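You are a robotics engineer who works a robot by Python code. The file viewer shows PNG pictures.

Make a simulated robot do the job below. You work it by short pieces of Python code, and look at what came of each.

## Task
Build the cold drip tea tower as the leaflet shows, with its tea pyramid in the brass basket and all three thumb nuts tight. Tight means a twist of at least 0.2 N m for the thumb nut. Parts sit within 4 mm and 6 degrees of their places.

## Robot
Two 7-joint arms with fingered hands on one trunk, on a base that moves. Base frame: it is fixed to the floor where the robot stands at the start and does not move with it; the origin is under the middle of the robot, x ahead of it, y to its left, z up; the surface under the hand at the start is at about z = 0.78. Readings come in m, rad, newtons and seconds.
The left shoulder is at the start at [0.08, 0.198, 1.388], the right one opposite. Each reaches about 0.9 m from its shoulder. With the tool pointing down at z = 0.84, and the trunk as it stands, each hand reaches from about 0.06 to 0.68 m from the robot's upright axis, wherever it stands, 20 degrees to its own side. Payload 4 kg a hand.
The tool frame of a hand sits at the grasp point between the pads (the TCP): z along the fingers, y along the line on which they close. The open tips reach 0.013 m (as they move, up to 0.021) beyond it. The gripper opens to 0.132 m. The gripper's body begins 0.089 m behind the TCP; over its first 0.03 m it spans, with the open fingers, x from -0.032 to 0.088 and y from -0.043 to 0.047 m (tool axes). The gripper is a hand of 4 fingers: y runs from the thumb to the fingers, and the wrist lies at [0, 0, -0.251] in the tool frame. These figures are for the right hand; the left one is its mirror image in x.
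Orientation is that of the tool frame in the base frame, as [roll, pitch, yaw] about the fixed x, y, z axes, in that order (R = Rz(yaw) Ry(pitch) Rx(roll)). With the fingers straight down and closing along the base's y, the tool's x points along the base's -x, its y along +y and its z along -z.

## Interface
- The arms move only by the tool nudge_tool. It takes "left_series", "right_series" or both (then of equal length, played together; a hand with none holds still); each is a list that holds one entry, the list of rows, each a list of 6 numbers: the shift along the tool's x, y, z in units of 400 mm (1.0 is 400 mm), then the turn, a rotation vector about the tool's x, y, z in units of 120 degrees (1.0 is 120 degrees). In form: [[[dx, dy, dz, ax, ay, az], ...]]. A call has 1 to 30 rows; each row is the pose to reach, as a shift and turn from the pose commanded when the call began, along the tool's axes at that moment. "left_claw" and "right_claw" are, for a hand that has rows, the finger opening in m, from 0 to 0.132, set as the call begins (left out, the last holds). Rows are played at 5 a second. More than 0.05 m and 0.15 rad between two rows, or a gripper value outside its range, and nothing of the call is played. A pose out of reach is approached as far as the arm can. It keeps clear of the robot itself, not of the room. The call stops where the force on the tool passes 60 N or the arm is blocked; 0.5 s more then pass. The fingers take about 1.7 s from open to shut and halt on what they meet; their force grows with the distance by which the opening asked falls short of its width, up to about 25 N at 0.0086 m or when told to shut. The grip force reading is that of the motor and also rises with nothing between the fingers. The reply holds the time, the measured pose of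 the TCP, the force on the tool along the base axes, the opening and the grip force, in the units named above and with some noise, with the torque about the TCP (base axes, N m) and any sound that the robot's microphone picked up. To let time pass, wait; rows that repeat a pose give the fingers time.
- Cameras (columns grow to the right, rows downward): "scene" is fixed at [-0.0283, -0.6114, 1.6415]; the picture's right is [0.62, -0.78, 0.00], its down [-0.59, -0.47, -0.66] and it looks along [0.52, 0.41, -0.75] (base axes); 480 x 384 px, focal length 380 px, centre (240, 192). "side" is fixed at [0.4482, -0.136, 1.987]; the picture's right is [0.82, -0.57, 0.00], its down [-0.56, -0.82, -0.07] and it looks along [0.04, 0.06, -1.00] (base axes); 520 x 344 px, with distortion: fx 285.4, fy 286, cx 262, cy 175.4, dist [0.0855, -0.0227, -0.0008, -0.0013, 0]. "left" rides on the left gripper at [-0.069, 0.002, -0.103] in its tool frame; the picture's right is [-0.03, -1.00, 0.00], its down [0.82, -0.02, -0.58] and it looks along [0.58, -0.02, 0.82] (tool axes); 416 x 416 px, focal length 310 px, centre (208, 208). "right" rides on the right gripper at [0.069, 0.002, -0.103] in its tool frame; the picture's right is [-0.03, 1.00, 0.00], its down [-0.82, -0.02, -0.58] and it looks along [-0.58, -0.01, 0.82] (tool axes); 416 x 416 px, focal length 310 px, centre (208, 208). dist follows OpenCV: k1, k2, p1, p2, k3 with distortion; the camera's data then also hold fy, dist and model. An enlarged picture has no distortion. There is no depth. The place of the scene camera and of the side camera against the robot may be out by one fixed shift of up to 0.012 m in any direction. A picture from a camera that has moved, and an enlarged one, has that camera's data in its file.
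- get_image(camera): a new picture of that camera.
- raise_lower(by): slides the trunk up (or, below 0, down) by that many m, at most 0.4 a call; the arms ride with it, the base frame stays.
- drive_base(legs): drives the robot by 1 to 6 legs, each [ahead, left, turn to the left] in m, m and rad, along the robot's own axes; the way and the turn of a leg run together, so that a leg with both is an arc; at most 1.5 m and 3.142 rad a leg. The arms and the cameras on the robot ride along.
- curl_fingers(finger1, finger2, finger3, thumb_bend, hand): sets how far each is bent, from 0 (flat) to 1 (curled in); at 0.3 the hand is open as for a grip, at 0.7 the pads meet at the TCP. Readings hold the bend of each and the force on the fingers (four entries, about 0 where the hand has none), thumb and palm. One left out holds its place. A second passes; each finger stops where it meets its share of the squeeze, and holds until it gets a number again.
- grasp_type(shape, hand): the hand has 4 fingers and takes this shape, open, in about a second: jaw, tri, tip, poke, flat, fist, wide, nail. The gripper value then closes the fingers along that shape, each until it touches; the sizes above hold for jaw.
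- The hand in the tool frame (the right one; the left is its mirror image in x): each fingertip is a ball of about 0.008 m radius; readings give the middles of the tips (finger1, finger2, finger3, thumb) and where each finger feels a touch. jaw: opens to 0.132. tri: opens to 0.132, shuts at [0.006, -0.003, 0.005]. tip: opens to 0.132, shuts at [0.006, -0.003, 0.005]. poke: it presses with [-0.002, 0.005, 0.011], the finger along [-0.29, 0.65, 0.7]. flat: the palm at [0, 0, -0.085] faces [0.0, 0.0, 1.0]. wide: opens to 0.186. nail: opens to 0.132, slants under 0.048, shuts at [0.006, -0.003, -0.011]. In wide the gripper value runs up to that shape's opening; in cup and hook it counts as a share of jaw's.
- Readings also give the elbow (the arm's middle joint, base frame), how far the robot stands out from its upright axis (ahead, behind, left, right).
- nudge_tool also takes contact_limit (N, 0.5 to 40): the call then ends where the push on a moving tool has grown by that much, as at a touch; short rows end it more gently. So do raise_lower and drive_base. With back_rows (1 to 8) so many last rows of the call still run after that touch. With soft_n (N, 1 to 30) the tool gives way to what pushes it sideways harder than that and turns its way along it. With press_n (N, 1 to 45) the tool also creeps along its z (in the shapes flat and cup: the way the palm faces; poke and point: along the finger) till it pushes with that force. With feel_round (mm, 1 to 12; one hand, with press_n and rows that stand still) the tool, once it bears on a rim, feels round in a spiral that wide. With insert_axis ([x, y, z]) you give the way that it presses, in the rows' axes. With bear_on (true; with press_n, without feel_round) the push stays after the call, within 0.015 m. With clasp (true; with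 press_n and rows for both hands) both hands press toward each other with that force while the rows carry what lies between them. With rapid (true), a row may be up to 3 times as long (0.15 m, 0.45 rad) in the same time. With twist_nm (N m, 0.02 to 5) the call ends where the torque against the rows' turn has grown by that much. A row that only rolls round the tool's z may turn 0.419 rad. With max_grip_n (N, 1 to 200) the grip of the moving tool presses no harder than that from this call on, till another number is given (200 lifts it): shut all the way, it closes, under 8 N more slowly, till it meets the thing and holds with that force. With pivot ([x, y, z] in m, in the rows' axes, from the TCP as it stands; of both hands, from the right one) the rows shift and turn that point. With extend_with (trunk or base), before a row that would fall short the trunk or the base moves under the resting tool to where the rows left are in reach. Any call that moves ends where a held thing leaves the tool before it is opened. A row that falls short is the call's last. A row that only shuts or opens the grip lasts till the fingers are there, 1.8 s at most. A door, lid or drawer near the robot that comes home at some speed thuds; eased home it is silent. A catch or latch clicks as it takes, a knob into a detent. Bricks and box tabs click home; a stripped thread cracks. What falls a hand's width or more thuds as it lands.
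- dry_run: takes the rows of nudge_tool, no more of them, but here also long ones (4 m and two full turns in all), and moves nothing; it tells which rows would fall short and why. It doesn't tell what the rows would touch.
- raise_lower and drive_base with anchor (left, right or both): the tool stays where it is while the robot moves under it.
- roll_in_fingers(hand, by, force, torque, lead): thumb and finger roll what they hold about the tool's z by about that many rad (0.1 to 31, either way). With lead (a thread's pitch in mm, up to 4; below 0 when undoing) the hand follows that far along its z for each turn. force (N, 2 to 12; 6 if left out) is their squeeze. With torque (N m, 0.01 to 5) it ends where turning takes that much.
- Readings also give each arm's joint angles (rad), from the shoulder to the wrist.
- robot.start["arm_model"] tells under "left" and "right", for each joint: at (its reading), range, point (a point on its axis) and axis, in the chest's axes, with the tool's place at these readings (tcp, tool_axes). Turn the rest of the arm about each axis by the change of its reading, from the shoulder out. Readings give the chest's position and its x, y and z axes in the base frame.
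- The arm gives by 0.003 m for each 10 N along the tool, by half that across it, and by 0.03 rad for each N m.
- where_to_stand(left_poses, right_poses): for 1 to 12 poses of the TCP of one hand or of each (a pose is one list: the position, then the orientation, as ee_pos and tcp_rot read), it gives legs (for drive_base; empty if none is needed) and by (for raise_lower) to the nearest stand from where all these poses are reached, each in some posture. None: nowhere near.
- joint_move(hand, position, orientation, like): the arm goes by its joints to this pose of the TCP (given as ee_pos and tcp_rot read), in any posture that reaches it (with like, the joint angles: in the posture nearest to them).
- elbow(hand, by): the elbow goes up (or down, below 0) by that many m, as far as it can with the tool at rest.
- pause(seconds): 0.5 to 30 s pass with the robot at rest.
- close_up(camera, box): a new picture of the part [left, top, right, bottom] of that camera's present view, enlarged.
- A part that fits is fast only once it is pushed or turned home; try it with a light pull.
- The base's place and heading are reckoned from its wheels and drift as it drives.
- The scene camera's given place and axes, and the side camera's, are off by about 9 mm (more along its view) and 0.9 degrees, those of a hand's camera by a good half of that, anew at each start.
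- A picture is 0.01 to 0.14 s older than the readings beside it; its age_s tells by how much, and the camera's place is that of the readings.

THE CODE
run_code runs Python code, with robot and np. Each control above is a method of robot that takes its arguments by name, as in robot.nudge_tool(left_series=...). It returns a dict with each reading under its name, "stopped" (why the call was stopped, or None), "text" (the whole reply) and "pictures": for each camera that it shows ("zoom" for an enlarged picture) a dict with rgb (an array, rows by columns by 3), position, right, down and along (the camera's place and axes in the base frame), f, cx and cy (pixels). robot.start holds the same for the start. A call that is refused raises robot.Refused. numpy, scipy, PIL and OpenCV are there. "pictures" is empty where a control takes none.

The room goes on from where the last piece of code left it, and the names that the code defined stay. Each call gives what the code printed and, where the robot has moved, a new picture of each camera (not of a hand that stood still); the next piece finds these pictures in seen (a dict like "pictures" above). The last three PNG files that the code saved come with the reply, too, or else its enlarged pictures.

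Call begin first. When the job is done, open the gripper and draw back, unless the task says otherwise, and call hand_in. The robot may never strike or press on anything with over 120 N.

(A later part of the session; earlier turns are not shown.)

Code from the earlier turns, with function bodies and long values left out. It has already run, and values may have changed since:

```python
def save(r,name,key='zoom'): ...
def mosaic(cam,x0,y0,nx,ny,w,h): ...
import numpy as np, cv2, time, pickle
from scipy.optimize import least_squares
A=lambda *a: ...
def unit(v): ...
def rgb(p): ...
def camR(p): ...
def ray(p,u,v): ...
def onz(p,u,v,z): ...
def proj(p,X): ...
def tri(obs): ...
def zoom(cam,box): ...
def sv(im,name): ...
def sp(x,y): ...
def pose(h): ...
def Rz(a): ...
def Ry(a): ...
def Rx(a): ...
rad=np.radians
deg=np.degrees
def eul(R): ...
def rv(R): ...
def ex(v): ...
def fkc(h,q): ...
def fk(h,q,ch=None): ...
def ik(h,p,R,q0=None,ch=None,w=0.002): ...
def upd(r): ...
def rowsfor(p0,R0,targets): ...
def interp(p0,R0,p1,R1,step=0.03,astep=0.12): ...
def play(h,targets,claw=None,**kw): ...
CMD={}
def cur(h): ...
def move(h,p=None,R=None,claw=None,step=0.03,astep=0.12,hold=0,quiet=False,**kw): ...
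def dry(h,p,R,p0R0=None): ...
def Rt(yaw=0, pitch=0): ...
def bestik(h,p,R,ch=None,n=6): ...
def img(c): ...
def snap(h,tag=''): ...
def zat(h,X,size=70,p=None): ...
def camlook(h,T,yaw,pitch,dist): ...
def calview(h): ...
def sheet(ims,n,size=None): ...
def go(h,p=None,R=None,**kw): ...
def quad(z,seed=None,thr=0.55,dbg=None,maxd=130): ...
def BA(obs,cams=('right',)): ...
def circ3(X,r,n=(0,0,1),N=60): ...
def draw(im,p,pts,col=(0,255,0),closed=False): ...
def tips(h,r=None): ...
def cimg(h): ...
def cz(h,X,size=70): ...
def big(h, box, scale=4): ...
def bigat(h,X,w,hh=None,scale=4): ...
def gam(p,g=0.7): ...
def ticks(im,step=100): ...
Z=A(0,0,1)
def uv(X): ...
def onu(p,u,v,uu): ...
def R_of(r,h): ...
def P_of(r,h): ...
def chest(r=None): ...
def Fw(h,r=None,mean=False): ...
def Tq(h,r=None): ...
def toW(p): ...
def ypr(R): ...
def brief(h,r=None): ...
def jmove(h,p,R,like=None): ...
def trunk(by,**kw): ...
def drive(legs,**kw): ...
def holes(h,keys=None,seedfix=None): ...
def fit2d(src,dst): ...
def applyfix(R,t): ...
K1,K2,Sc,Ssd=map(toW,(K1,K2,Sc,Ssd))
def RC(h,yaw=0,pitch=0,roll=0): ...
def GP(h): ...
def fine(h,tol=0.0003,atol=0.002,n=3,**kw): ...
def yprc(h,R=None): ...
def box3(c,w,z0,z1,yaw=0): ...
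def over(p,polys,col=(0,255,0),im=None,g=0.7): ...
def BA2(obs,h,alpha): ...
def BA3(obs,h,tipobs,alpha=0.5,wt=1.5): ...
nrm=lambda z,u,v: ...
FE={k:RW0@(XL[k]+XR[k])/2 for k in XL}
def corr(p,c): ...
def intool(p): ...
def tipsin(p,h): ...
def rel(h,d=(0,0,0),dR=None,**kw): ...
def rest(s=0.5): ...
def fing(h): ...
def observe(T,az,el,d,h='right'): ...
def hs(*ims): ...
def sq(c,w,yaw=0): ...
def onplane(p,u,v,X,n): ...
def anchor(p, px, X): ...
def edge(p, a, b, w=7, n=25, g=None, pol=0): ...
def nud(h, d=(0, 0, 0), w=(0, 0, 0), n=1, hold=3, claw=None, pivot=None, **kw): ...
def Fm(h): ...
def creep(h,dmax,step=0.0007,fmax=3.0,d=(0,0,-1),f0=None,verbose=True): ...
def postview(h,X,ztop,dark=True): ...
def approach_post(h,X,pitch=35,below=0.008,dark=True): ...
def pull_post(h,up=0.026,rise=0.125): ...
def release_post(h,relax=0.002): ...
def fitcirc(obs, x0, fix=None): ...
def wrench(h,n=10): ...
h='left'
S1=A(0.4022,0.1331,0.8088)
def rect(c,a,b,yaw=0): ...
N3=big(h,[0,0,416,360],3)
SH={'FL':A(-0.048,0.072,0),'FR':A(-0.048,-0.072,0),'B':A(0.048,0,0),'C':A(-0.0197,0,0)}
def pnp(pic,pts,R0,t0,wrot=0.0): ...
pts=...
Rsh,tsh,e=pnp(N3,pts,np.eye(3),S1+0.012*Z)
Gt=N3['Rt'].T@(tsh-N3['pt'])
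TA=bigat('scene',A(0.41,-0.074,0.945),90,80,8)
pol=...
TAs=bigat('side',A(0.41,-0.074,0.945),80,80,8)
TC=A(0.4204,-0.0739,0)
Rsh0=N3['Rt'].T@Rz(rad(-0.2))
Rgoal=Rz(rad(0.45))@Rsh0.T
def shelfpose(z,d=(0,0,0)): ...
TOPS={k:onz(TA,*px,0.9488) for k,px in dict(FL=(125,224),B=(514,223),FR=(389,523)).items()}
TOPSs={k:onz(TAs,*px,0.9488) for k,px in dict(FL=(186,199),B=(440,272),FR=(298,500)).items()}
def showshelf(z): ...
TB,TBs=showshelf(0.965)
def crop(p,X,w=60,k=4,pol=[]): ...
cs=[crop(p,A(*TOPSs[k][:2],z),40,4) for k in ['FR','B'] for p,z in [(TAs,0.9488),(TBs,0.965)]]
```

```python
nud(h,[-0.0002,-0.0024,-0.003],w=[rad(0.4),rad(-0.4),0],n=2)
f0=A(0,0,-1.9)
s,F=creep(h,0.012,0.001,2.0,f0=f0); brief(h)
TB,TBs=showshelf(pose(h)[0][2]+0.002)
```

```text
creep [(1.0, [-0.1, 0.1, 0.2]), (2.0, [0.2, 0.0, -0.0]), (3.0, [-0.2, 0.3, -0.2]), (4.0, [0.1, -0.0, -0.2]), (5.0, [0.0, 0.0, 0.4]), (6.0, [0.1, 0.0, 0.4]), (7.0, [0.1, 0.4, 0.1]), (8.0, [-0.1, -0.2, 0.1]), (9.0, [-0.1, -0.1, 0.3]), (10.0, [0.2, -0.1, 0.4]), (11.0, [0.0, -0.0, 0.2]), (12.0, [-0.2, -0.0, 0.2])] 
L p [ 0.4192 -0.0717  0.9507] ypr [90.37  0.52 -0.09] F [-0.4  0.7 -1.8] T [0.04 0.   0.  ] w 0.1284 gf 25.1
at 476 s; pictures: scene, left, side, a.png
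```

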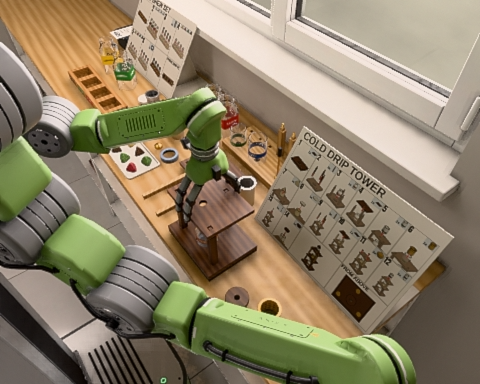

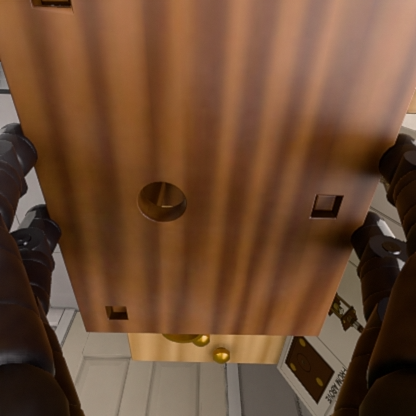

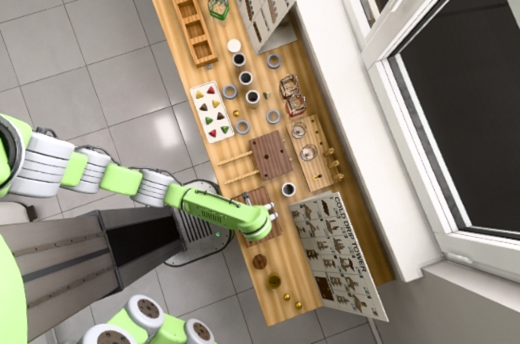

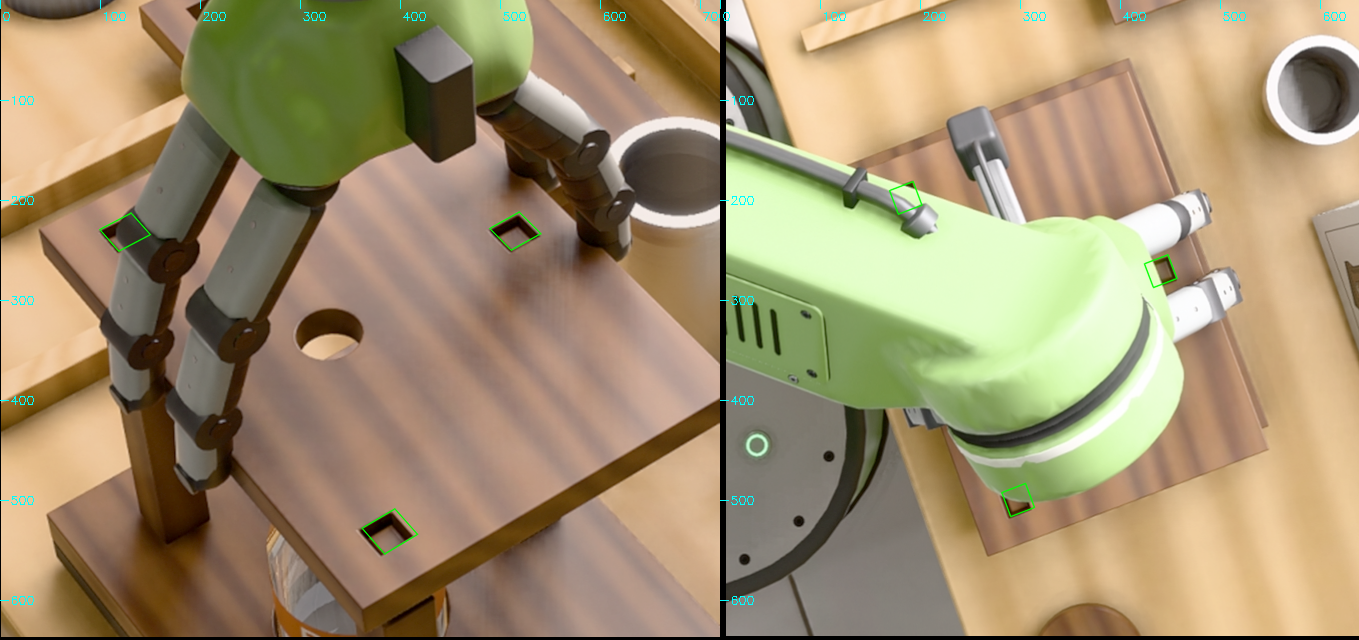

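```python
s,F=creep(h,0.024,0.0012,4.0,f0=f0); brief(h); print(wrench(h,4))
if s>0.012:
    nud(h,[0,0,0.0006]); move(h,claw=0.15,hold=4); 
    rel(h,[0,0,0.06],step=0.01,contact_limit=3)
TB,TBs=showshelf(0.935)
```

```text
creep [(1.2, [0.2, 0.0, -0.0]), (2.4, [0.0, -0.1, 0.2]), (3.6, [-0.1, -0.4, 0.0]), (4.8, [0.1, -0.1, -0.2]), (6.0, [0.0, -0.0, 0.2]), (7.2, [0.0, -0.2, 0.4]), (8.4, [0.1, -0.2, -0.2]), (9.6, [-0.1, -0.1, 0.1]), (10.8, [0.0, -0.3, 0.3]), (12.0, [-0.3, -0.3, 0.5]), (13.2, [0.1, -0.2, -0.1]), (14.4, [0.1, -0.4, 0.3]), (15.6, [0.2, 0.5, 0.2]), (16.8, [-0.0, -0.3, -0.1]), (18.0, [0.5, -0.0, 4.4])] 
L p [ 0.4199 -0.0712  0.9342] ypr [90.37  0.52 -0.21] F [0.1 0.4 2.9] T [ 0.06 -0.03  0.01] w 0.1284 gf 25.3 
(array([ 0.4529, -0.2483,  2.7   ]), array([ 0.0179, -0.0599,  0.    ]))
L p [ 0.4199 -0.0722  0.9384] ypr [90.37  0.52 -0.09] F [-0.3  0.9  0.7] T [-0.   -0.02  0.  ] w 0.1457 gf 0.0 
L p [ 0.4193 -0.0724  0.9936] ypr [90.37  0.52 -0.09] F [ 0.6 -0.3 -0.3] T [-0.03 -0.01 -0.01] w 0.1457 gf 0.0
at 504 s; pictures: scene, left, side, a.png
```

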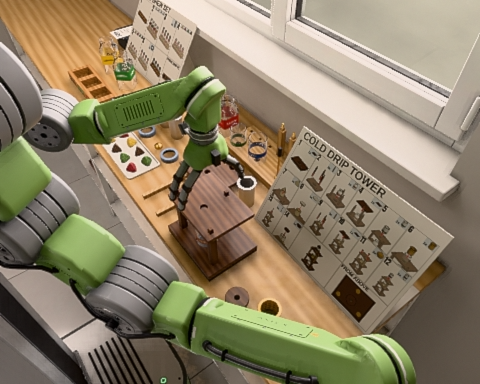

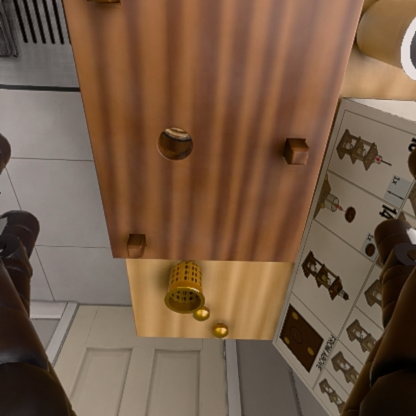

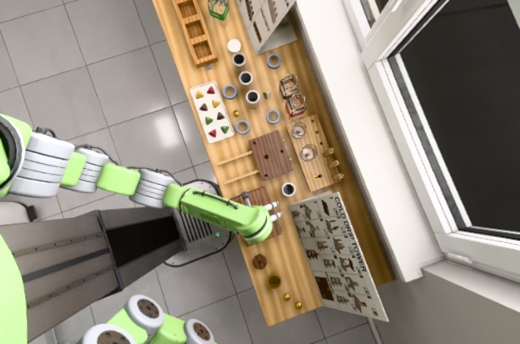

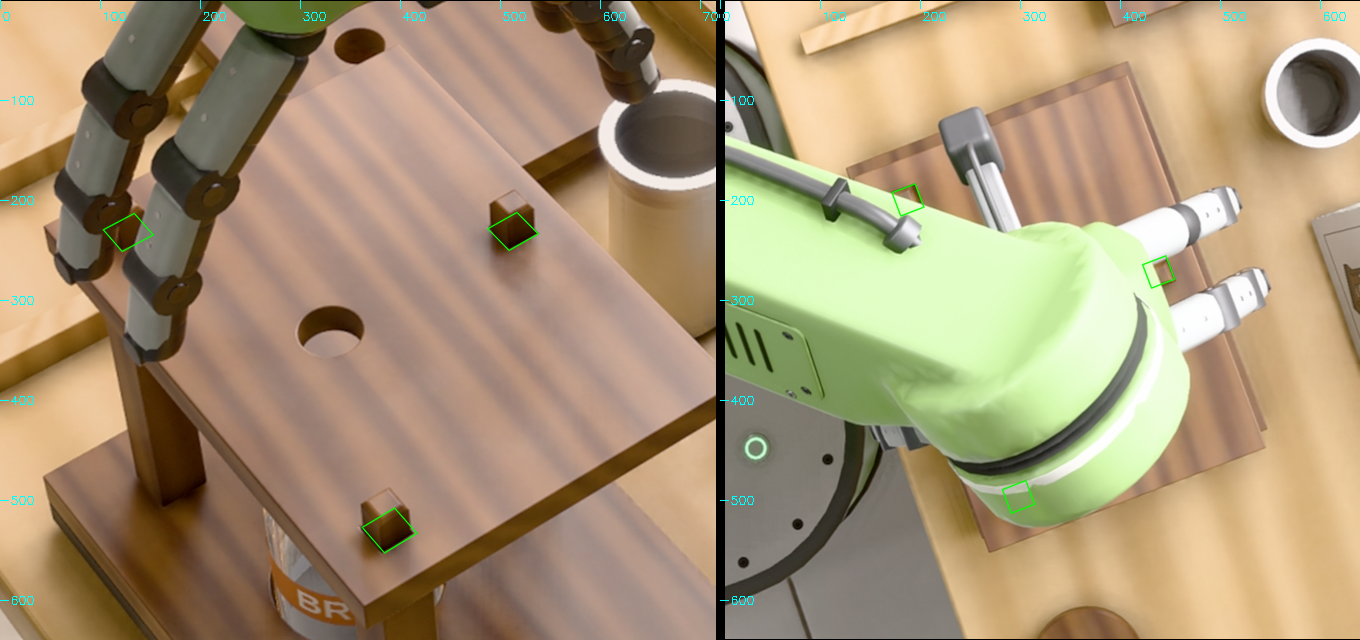

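```python
go(h,[0.50,0.10,1.0],RC(h,-90,0),quiet=True)
upd(robot.grasp_type(shape='jaw',hand=h))
go(h,[0.61,0.184,0.98],RC(h,-90,0),claw=0.06)
go('right',[0.305,-0.58,1.03])
trunk(-0.16,anchor='left'); brief('left'); brief('right')
GG=A(0.6977,0.1838,0.8704)
go(h,GG+0.04*Z,RC(h,-90,0),step=0.02); rest()
Q=big(h,[60,20,360,290],3.5)
pol=[circ3(GG,0.026),circ3(A(GG[0],GG[1],0.8075),0.026)]+[circ3(T_,0.008,T_-Q['position']) for T_ in tipsin(Q,h)]
sv(ticks(over(Q,pol,g=0.7)),'a.png'); fing(h); QG=Q
```

```text
L p [0.6085 0.1855 0.9808] ypr [90.37 -0.06 -0.09] F [-0.2  0.  -0.8] T [-0.    0.01  0.01] w 0.0594 gf 0.0 
R p [ 0.3032 -0.5798  1.0291] ypr [-29.97  -0.29   0.21] F [0.2 0.6 0.1] T [-0.02 -0.03  0.02] w 0.1311 gf 0.0 
chest [ 0.0017 -0.0025  1.3693] None
L p [0.6089 0.185  0.9803] ypr [89.91  0.06 -0.03] F [-0.6  0.2 -0.5] T [-0.01 -0.03 -0.03] w 0.0592 gf 0.1 
R p [ 0.3022 -0.581   0.9501] ypr [-29.79  -0.4    0.21] F [ 0.3 -0.9  0.2] T [0. 0. 0.] w 0.1311 gf 0.0 
L p [0.696  0.1839 0.9112] ypr [89.91  0.06  0.09] F [ 0.6  0.4 -0.6] T [-0.02 -0.01  0.01] w 0.0592 gf 0.0 
  ff [0.0, 0.1, 0.1, 0.1, 0.0, 0.1] tips [[-0.0188, 0.0383, 0.0045], [0.0187, 0.037, 0.0051], [0.0179, -0.0373, 0.0049], [-0.0175, -0.0371, 0.0053]] {'left_touch': [[-0.0176, 0.0671, -0.0001], [0.0177, 0.0685, -0.0001], [0.0175, -0.0652, 0.0014], [-0.0181, -0.0663, 0.0003]]}
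at 515 s; pictures: scene, left, side, a.png
```

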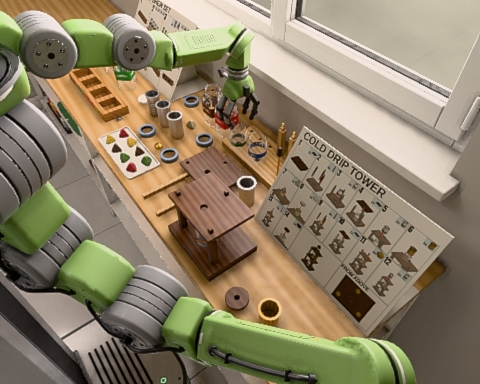

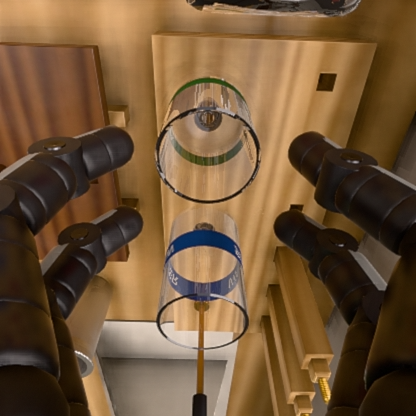

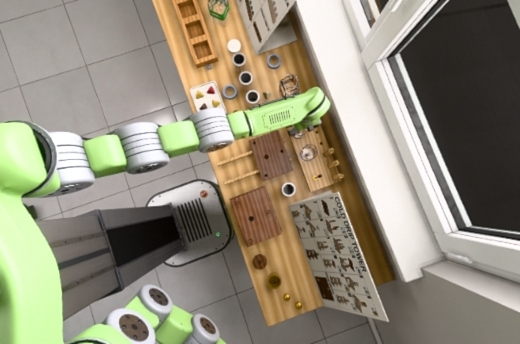

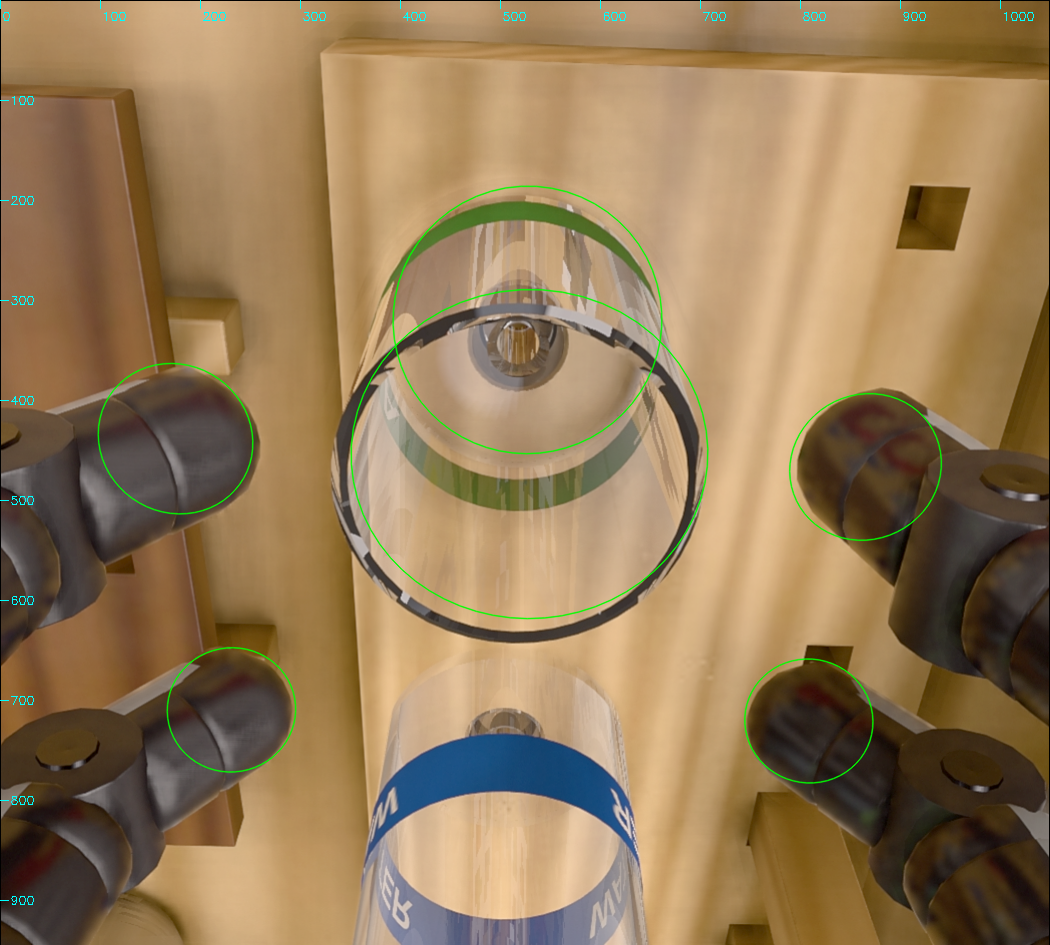

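```python
c,e=fitcirc([(QG,[(333,475),(701,478),(520,303),(520,643),(390,355),(650,600)]),(K1,[(785,455),(1041,432),(920,359),(900,528)])],[0.697,0.18,0.87,0.026]); print(c,e)
c2,e=fitcirc([(QG,[(333,475),(701,478),(520,303),(520,643)])],[0.697,0.18,0.87,0.026],{2:c[2]}); print(c2,e, QG['pt'],chest()[0])
print('spout',onz(QG,518,342,0.8105))
cb,e=fitcirc([(K1,[(287,545),(579,555),(425,464),(440,636)]),(K2,[(953,520),(1245,450),(1135,393),(1060,575)])],[0.694,0.084,0.9,0.026]); print(cb,e)
trunk(-0.04,anchor='left'); brief(h)
rest(); Q=cimg(h); print(Q['pt'])
tgt=A(c2[0],c2[1],c2[2]-0.008)
print(dry(h,cur(h)[0]+tgt-Q['pt'],cur(h)[1]))
r=rel(h,(tgt-Q['pt'])*A(1,1,0),quiet=True); r=rel(h,(tgt-Q['pt'])*Z,step=0.008,contact_limit=3); rest()
Q=big(h,[60,20,360,290],3)
pol=[circ3(c2[:3],c2[3])]+[circ3(T_,0.008,T_-Q['position']) for T_ in tipsin(Q,h)]
sv(ticks(over(Q,pol,g=0.7)),'a.png')
```

```text
[0.696  0.1828 0.8746 0.0268] 1.28
[0.6959 0.1825 0.8746 0.0265] 0.18 [0.6968 0.1842 0.9109] [ 0.0029 -0.0028  1.3622]
spout [0.6959 0.1823 0.8105]
[0.6965 0.084  0.8996 0.0294] 0.34
chest [ 0.0032 -0.0029  1.3526] None
L p [0.6982 0.1842 0.9101] ypr [89.91  0.06 -0.03] F [-0.2  0.6 -0.1] T [-0.    0.01  0.01] w 0.0592 gf 0.0 
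[0.6992 0.1849 0.9105]
left hand would fall short: row 1 (row 1: the arm is stretched; short by 0.023 m and 0.0 rad; the last pose is in reach with the trunk moved by -0.05 m; with extend_with the robot looks for a place from which the rows are in reach)
left fingertips at the last pose, as now bent (base frame): [[0.686, 0.033, 0.864], [0.678, -0.002, 0.864], [0.749, -0.02, 0.864], [0.759, 0.015, 0.864]]
L p [0.6927 0.184  0.8838] ypr [89.96  0.06 -0.09] F [-0.9 -0.6 -0.5] T [-0.   -0.07  0.02] w 0.0592 gf 0.1
at 523 s; pictures: scene, right, left, side, a.png
```

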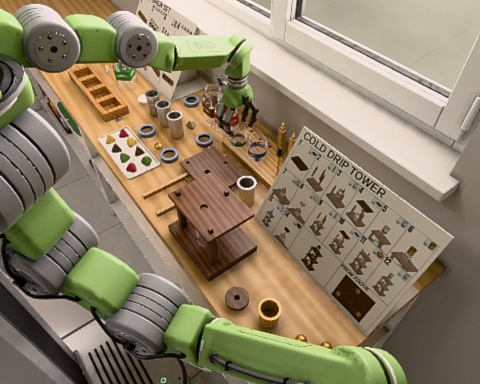

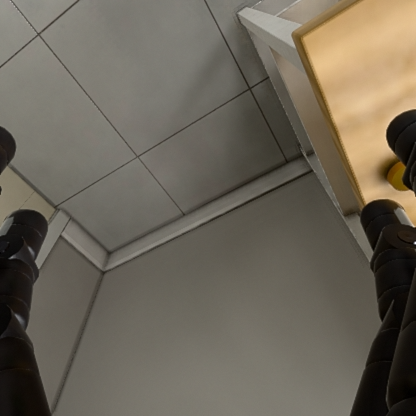

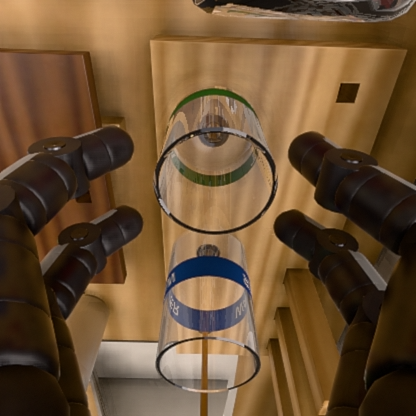

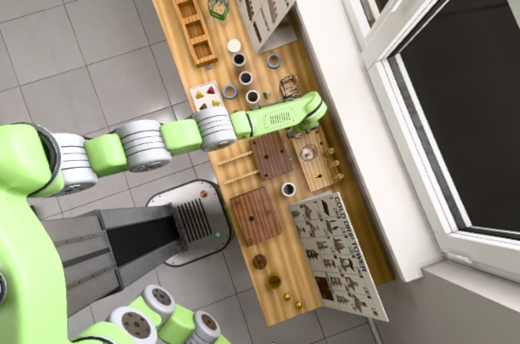

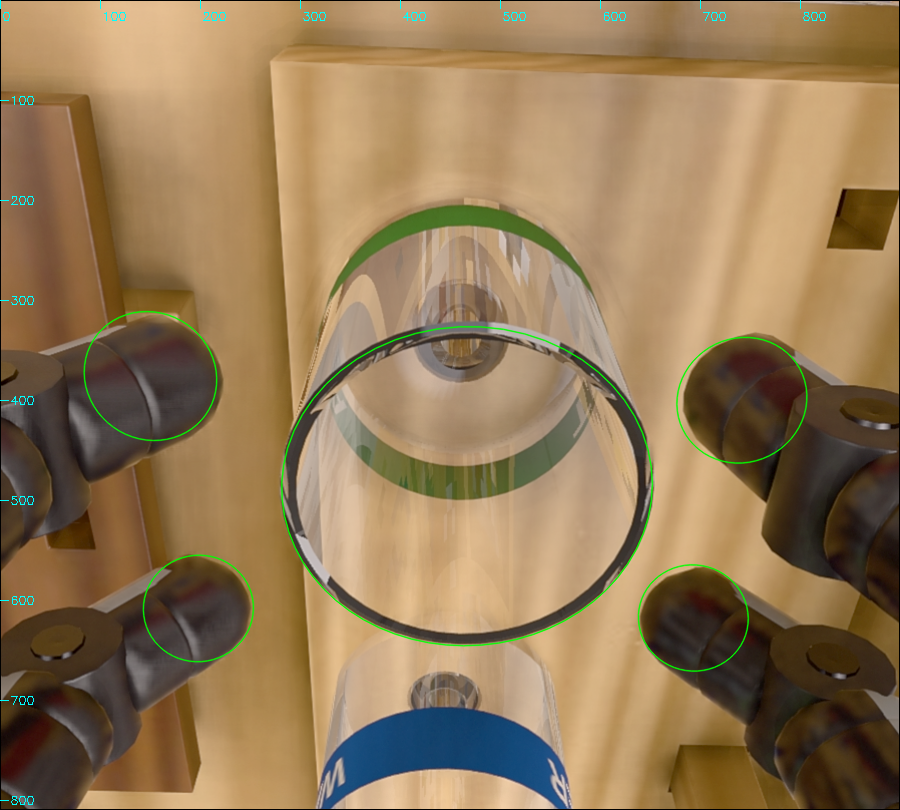

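```python
CMD.clear(); brief('right')
go(h,A(0.69,0.183,0.975),RC(h,-90,0),step=0.015)
r=trunk(-0.07); brief(h); brief('right'); print(r['trunk travel left (down, up)'])
go(h,A(0.696,0.183,0.90),RC(h,-90,0),step=0.01); rest(); Q=cimg(h); print(Q['pt'])
d=tgt-Q['pt']
go(h,cur(h)[0]+d*A(1,1,0),quiet=True); r=go(h,cur(h)[0]+d*Z,step=0.008,contact_limit=3); rest()
Q=big(h,[60,20,360,290],3); print(Q['pt'],chest()[0])
pol=[circ3(c2[:3],c2[3])]+[circ3(T_,0.008,T_-Q['position']) for T_ in tipsin(Q,h)]
sv(ticks(over(Q,pol,g=0.7)),'a.png')
```

```text
R p [ 0.302  -0.5799  0.9251] ypr [-29.79  -0.29   0.21] F [ 0.1  0.3 -0.1] T [ 0.    0.03 -0.01] w 0.1311 gf 0.1 
L p [0.6879 0.1822 0.9765] ypr [89.91 -0.   -0.09] F [ 0.7 -1.2 -0.8] T [-0.01  0.03 -0.01] w 0.0592 gf 0.1 
chest [ 0.0032 -0.0024  1.2732] None
L p [0.6879 0.1834 0.9066] ypr [89.91  0.06 -0.15] F [-0.3 -0.8 -1. ] T [-0.01  0.01 -0.02] w 0.0592 gf 0.1 
R p [ 0.3029 -0.5816  0.8563] ypr [-29.85  -0.29   0.15] F [ 0.1 -0.3 -0.4] T [-0.03  0.02  0.01] w 0.1311 gf 0.1 
[-0.683, 0.157]
L p [0.6977 0.1822 0.8998] ypr [90.02 -0.   -0.03] F [-0.  -0.2 -0.7] T [-0.01 -0.01 -0.03] w 0.0592 gf 0.1 
[0.6972 0.1817 0.9001]
L p [0.6944 0.1828 0.8641] ypr [89.96  0.06  0.03] F [-0.1 -1.3 -0.1] T [-0.   -0.02 -0.02] w 0.0592 gf 0.0 
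[0.6953 0.1829 0.8653] [ 0.0033 -0.0025  1.2732]
at 531 s; pictures: scene, right, left, side, a.png
```

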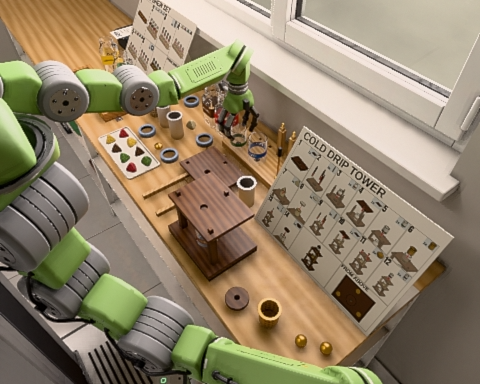

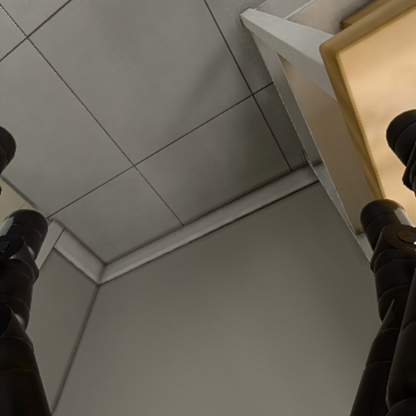

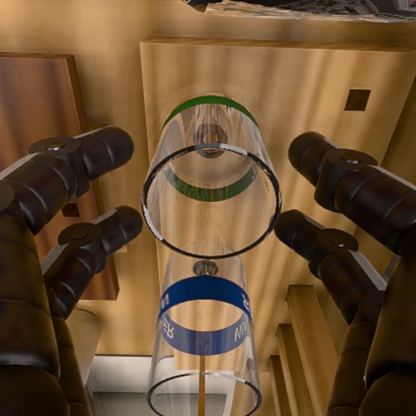

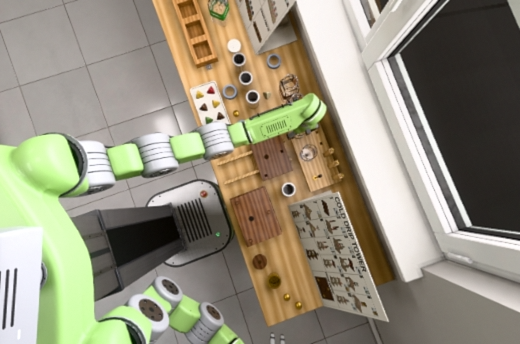

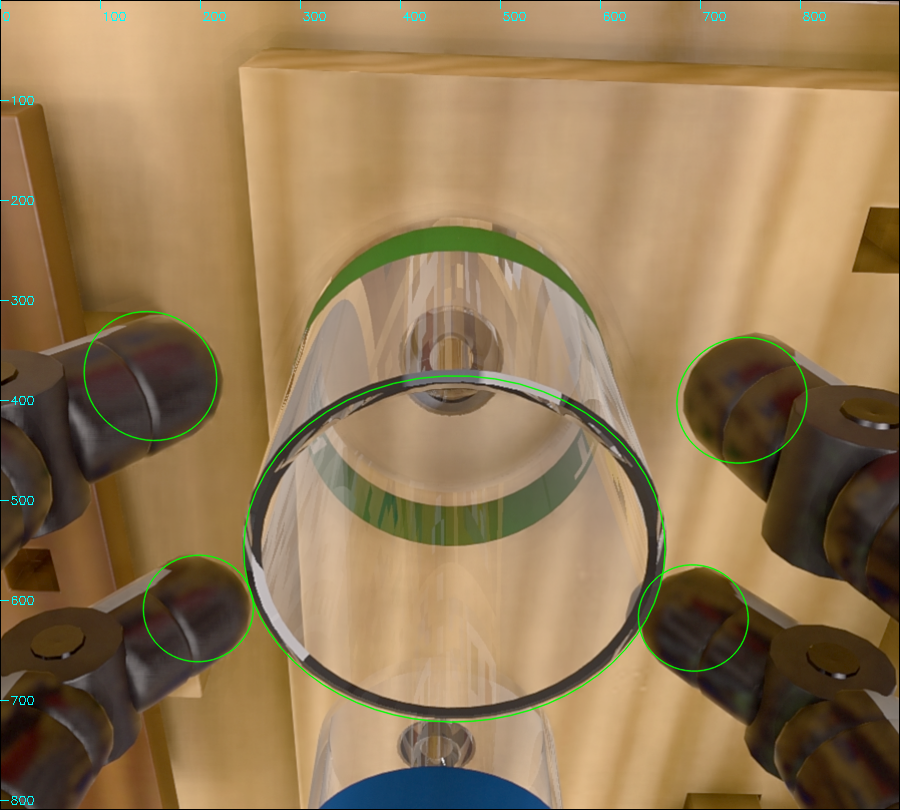

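```python
nud(h,[0.0004,0.0002,0])
r=move(h,claw=0.03,hold=6,max_grip_n=12); fing(h)
r=rel(h,[0,0,0.025],step=0.005,contact_limit=5); print(wrench(h,3)); fing(h)
assert not r['stopped']
r=trunk(0.14); brief(h)
Qh0=big(h,[110,60,310,290],4)
CH=A(0.4204-0.0195,-0.074,0.935)
SA=bigat('scene',CH+0.02*Z,70,70,8); SAs=bigat('side',CH+0.02*Z,60,60,8)
go(h,A(0.55,0.10,1.03),RC(h,-90,0),step=0.02)
go(h,A(CH[0],CH[1]-0.002,1.025),RC(h,-90,0),step=0.02); rest()
Q=big(h,[110,60,310,290],4)
sv(hs(ticks(gam(Qh0)),ticks(over(Q,[circ3(CH,0.0102)]))),'a.png')
SB=bigat('scene',CH+0.02*Z,70,70,8)
sv(hs(ticks(over(SA,[circ3(CH,0.0102)])),ticks(over(SB,[circ3(CH,0.0102)]))),'b.png')
```

```text
L p [0.6937 0.1833 0.8652] ypr [89.96  0.06 -0.09] F [-1.1 -0.2  0.7] T [ 0.02 -0.01  0.04] w 0.0381 gf 11.9 
  ff [9.8, 10.2, 10.0, 0.0, 9.2, 0.0] tips [[-0.0181, 0.0246, 0.0053], [0.0182, 0.0258, 0.0052], [0.0178, -0.026, 0.0047], [-0.0195, -0.0263, 0.0047]] {'left_touch': [[-0.0151, 0.0219, 0.005], [0.0154, 0.0215, 0.0047], [0.0147, -0.0222, 0.0053], [-0.0156, -0.0211, 0.0051]]}
L p [0.6952 0.1841 0.8905] ypr [89.96  0.06 -0.09] F [ 0.2 -0.5 -1.9] T [-0.01  0.01 -0.01] w 0.0381 gf 11.7 
(array([ 0.0454, -0.0297, -0.5333]), array([ 0.017 , -0.0129,  0.0167]))
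  ff [9.8, 10.2, 9.9, 0.0, 9.3, 0.1] tips [[-0.0181, 0.0246, 0.0053], [0.0182, 0.0258, 0.0052], [0.0178, -0.026, 0.0047], [-0.0195, -0.0263, 0.0047]] {'left_touch': [[-0.015, 0.0209, 0.0051], [0.0154, 0.0221, 0.0053], [0.015, -0.0222, 0.0047], [-0.016, -0.021, 0.0046]]}
chest [ 0.0042 -0.0017  1.4133] None
L p [0.6951 0.1834 1.0288] ypr [89.96  0.06 -0.09] F [-0.5 -1.7 -1. ] T [-0.03  0.    0.  ] w 0.0381 gf 11.8 
L p [0.5513 0.0987 1.0313] ypr [89.96 -0.29  0.03] F [-0.5  0.8 -0.8] T [0.   0.02 0.02] w 0.0382 gf 11.8 
L p [ 0.4028 -0.0772  1.0275] ypr [89.96 -0.17  0.03] F [ 1.2  0.5 -0.9] T [-0.01  0.01  0.02] w 0.0386 gf 11.6
at 546 s; pictures: scene, right, left, side, a.png, b.png
```

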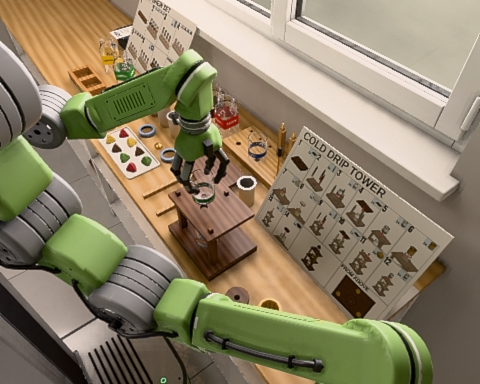

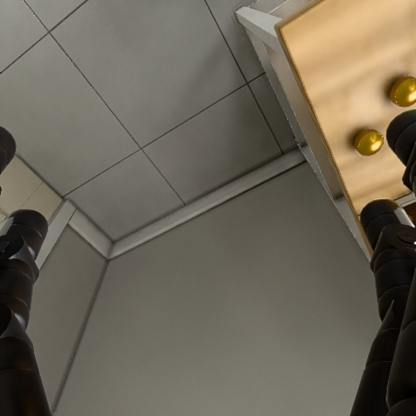

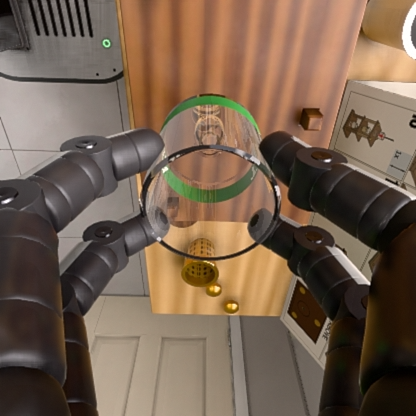

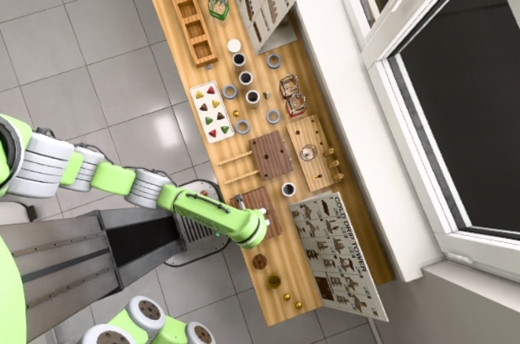

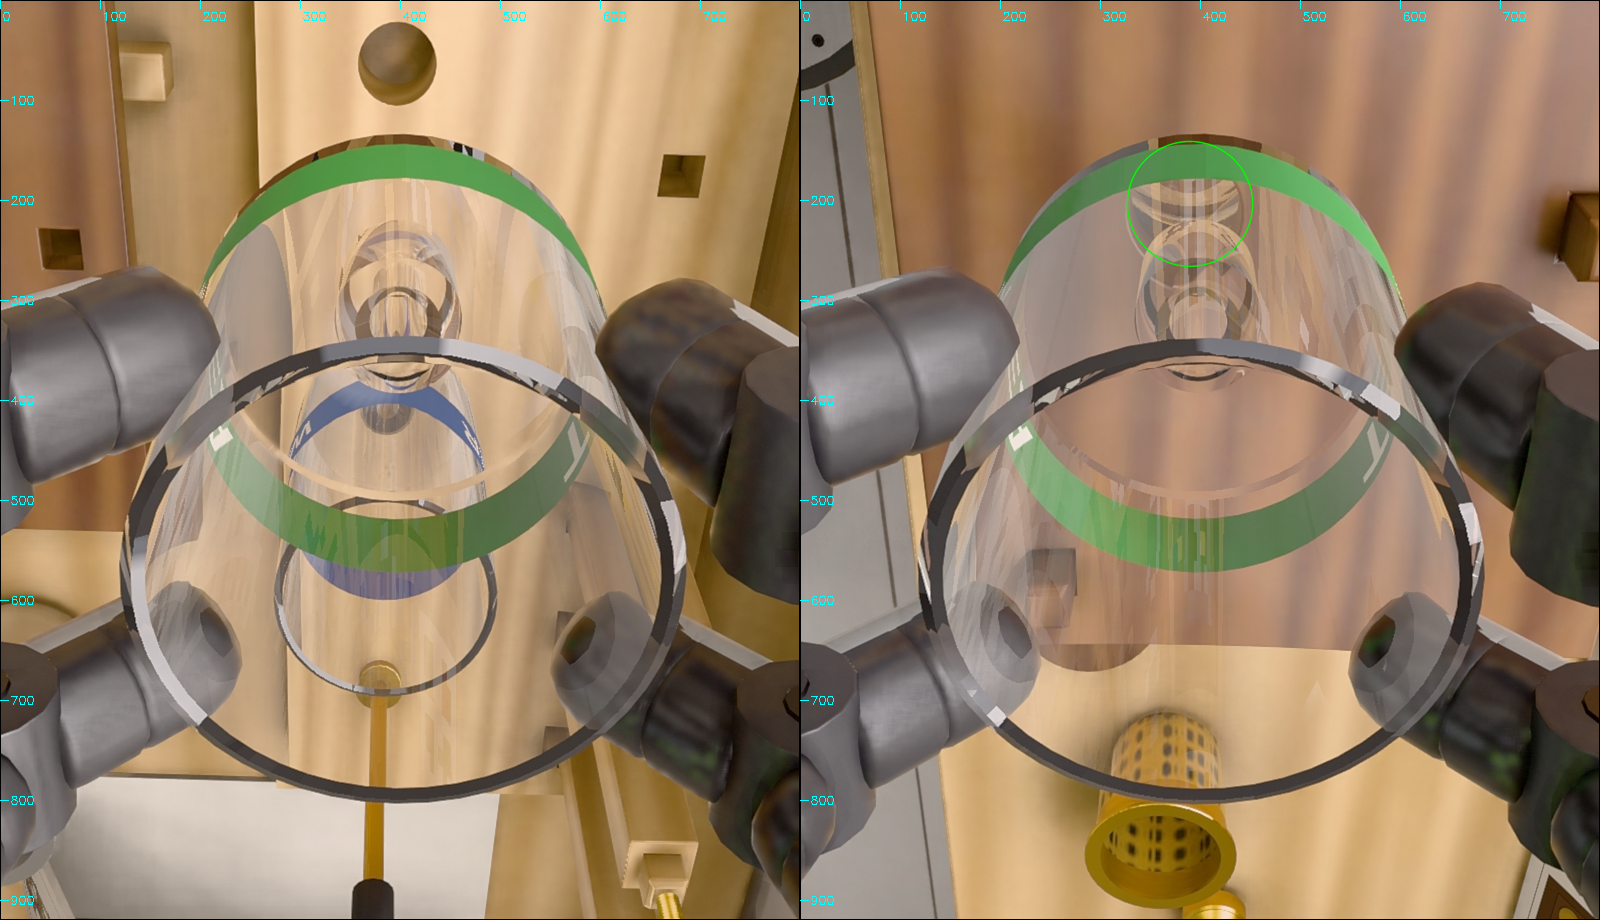

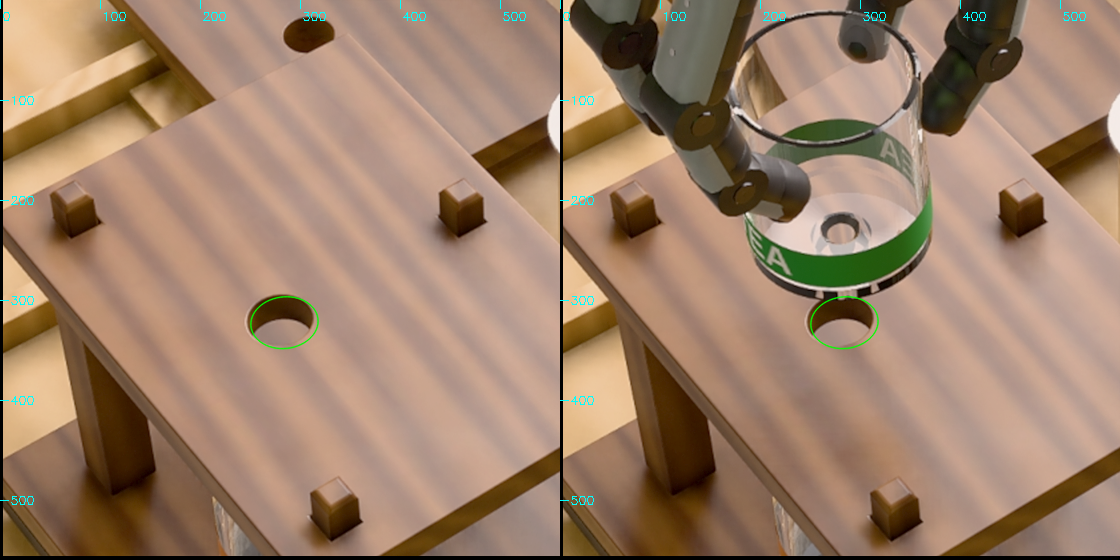

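```python
g=tri([(Q,398,325),(SB,281,229)]); hh_=tri([(Q,389,204),(SA,280,321)]); print(g,hh_, Q['pt'])
rim=fitcirc([(Q,[(120,570),(686,575),(400,337),(395,802)])],[0.4,-0.07,1.03,0.0265],{3:0.0265}); print(rim)
print('scene only',onz(SB,281,229,g[0][2])-onz(SA,280,321,0.935),'left only',onz(Q,398,325,g[0][2])-onz(Q,389,204,0.935))
d=(hh_[0]-g[0])*A(1,1,0); print(d)
assert np.linalg.norm(d)<0.006
nud(h,d+A(0,0,-0.012),n=4); rest()
s,F=creep(h,0.026,0.001,1.5,f0=A(0,0,-0.55)); brief(h)
Q=big(h,[130,60,290,220],4); SB=bigat('scene',CH+0.02*Z,70,70,8)
sv(hs(ticks(over(Q,[circ3(CH,0.0102)])),ticks(over(SB,[circ3(CH,0.0102)]))),'a.png')
```

```text
(array([ 0.4022, -0.0757,  0.9789]), [0.0001, 0.0001]) (array([ 0.4003, -0.0733,  0.9357]), [0.0005, 0.0005]) [ 0.4025 -0.0772  1.0308]
(array([ 0.4028, -0.0767,  1.0409,  0.0265]), np.float64(0.06))
scene only [ 0.0019 -0.003   0.0439] left only [ 0.0016 -0.002   0.0439]
[-0.0019  0.0024 -0.    ]
creep [(1.0, [0.2, -0.0, -0.4]), (2.0, [-0.1, 0.2, -0.3]), (3.0, [-0.4, -0.4, -0.2]), (4.0, [0.1, -0.3, -0.1]), (5.0, [0.1, 0.2, -0.2]), (6.0, [-0.1, 0.0, 0.0]), (7.0, [0.1, 0.2, -0.2]), (8.0, [0.1, -0.2, -0.2]), (9.0, [-0.0, 0.2, -0.2]), (10.0, [-0.4, -0.1, -0.3]), (11.0, [-0.2, -0.3, -0.4]), (12.0, [-0.4, 0.0, -0.2]), (13.0, [-0.4, -0.1, 0.1]), (14.0, [0.0, 0.0, 0.2]), (15.0, [0.1, -0.4, -0.2]), (16.0, [0.0, -0.3, -0.2]), (17.0, [-0.3, 0.1, -0.6]), (18.0, [-0.1, 0.1, -0.6]), (19.0, [-0.2, 0.0, -0.4]), (20.0, [-0.3, 0.1, -0.1]), (21.0, [-0.1, -0.1, -0.2]), (22.0, [-0.0, 0.0, -0.3]), (23.0, [-0.3, 0.0, -0.3]), (24.0, [-0.1, 0.3, 0.3]), (25.0, [-0.1, -0.6, 1.8])] 
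L p [ 0.4003 -0.0727  0.9922] ypr [89.96 -0.29  0.03] F [-0.7 -1.3  0.8] T [-0.02 -0.04  0.01] w 0.0382 gf 11.9
at 582 s; pictures: scene, left, side, a.png
```

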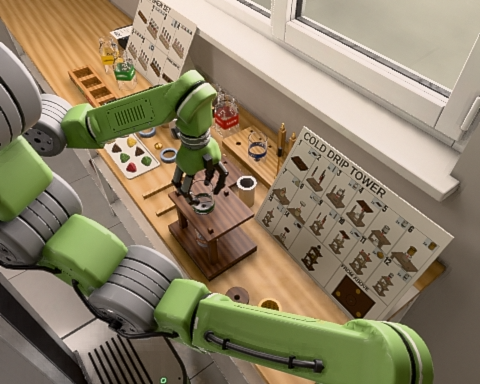

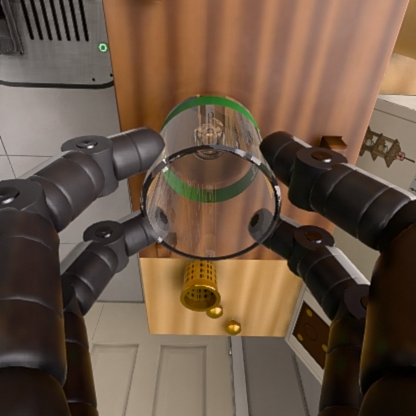

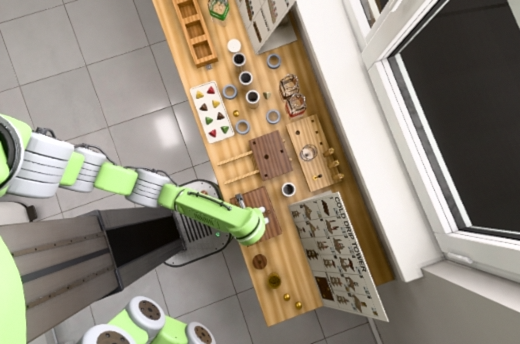

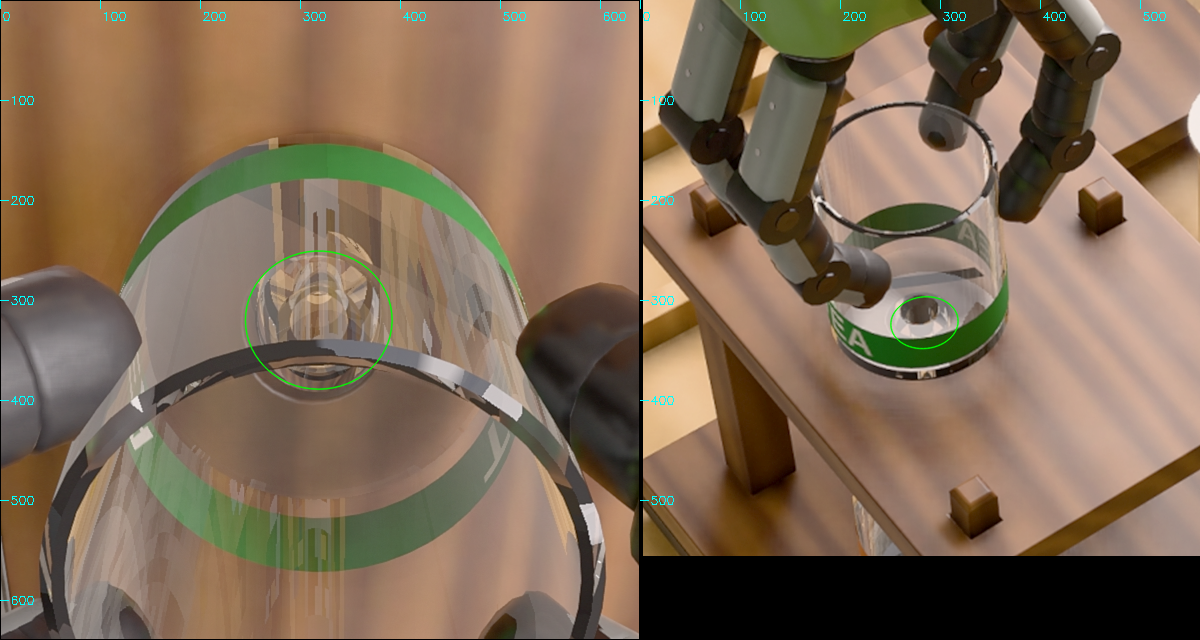

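```python
nud(h,[0,0.0002,0.0006]); move(h,claw=0.062,hold=4,quiet=True)
rel(h,[0,0,0.04],step=0.008,contact_limit=3)
go(h,[0.48,0.20,1.03],RC(h,-45,0),max_grip_n=200)
h='right'
trunk(0.015)
go(h,[0.36,-0.52,0.98],RC(h,0,0),quiet=True)
go(h,[0.385,-0.47,0.87],RC(h,85,32)); rest()
BK=A(0.3963,-0.337,0.836)
Q=big(h,[100,60,320,330],4); sv(ticks(over(Q,[circ3(BK,0.0267),circ3(A(BK[0],BK[1],0.784),0.0214)])),'a.png'); QB=Q
```

```text
L p [ 0.3994 -0.0761  1.031 ] ypr [89.96 -0.29  0.03] F [-0.1 -0.   0.4] T [ 0.   -0.01 -0.01] w 0.062 gf 0.1 
L p [0.4797 0.1994 1.0299] ypr [135.4    0.11  -0.15] F [ 0.1  0.8 -0.9] T [ 0.03  0.02 -0.03] w 0.062 gf 0.1 
chest [ 0.0028 -0.0021  1.4329] None
R p [ 0.3853 -0.4682  0.8693] ypr [85.15 31.86  0.21] F [-0.   0.4 -0.2] T [0.05 0.02 0.02] w 0.1311 gf 0.1
at 596 s; pictures: scene, right, left, side, a.png
```

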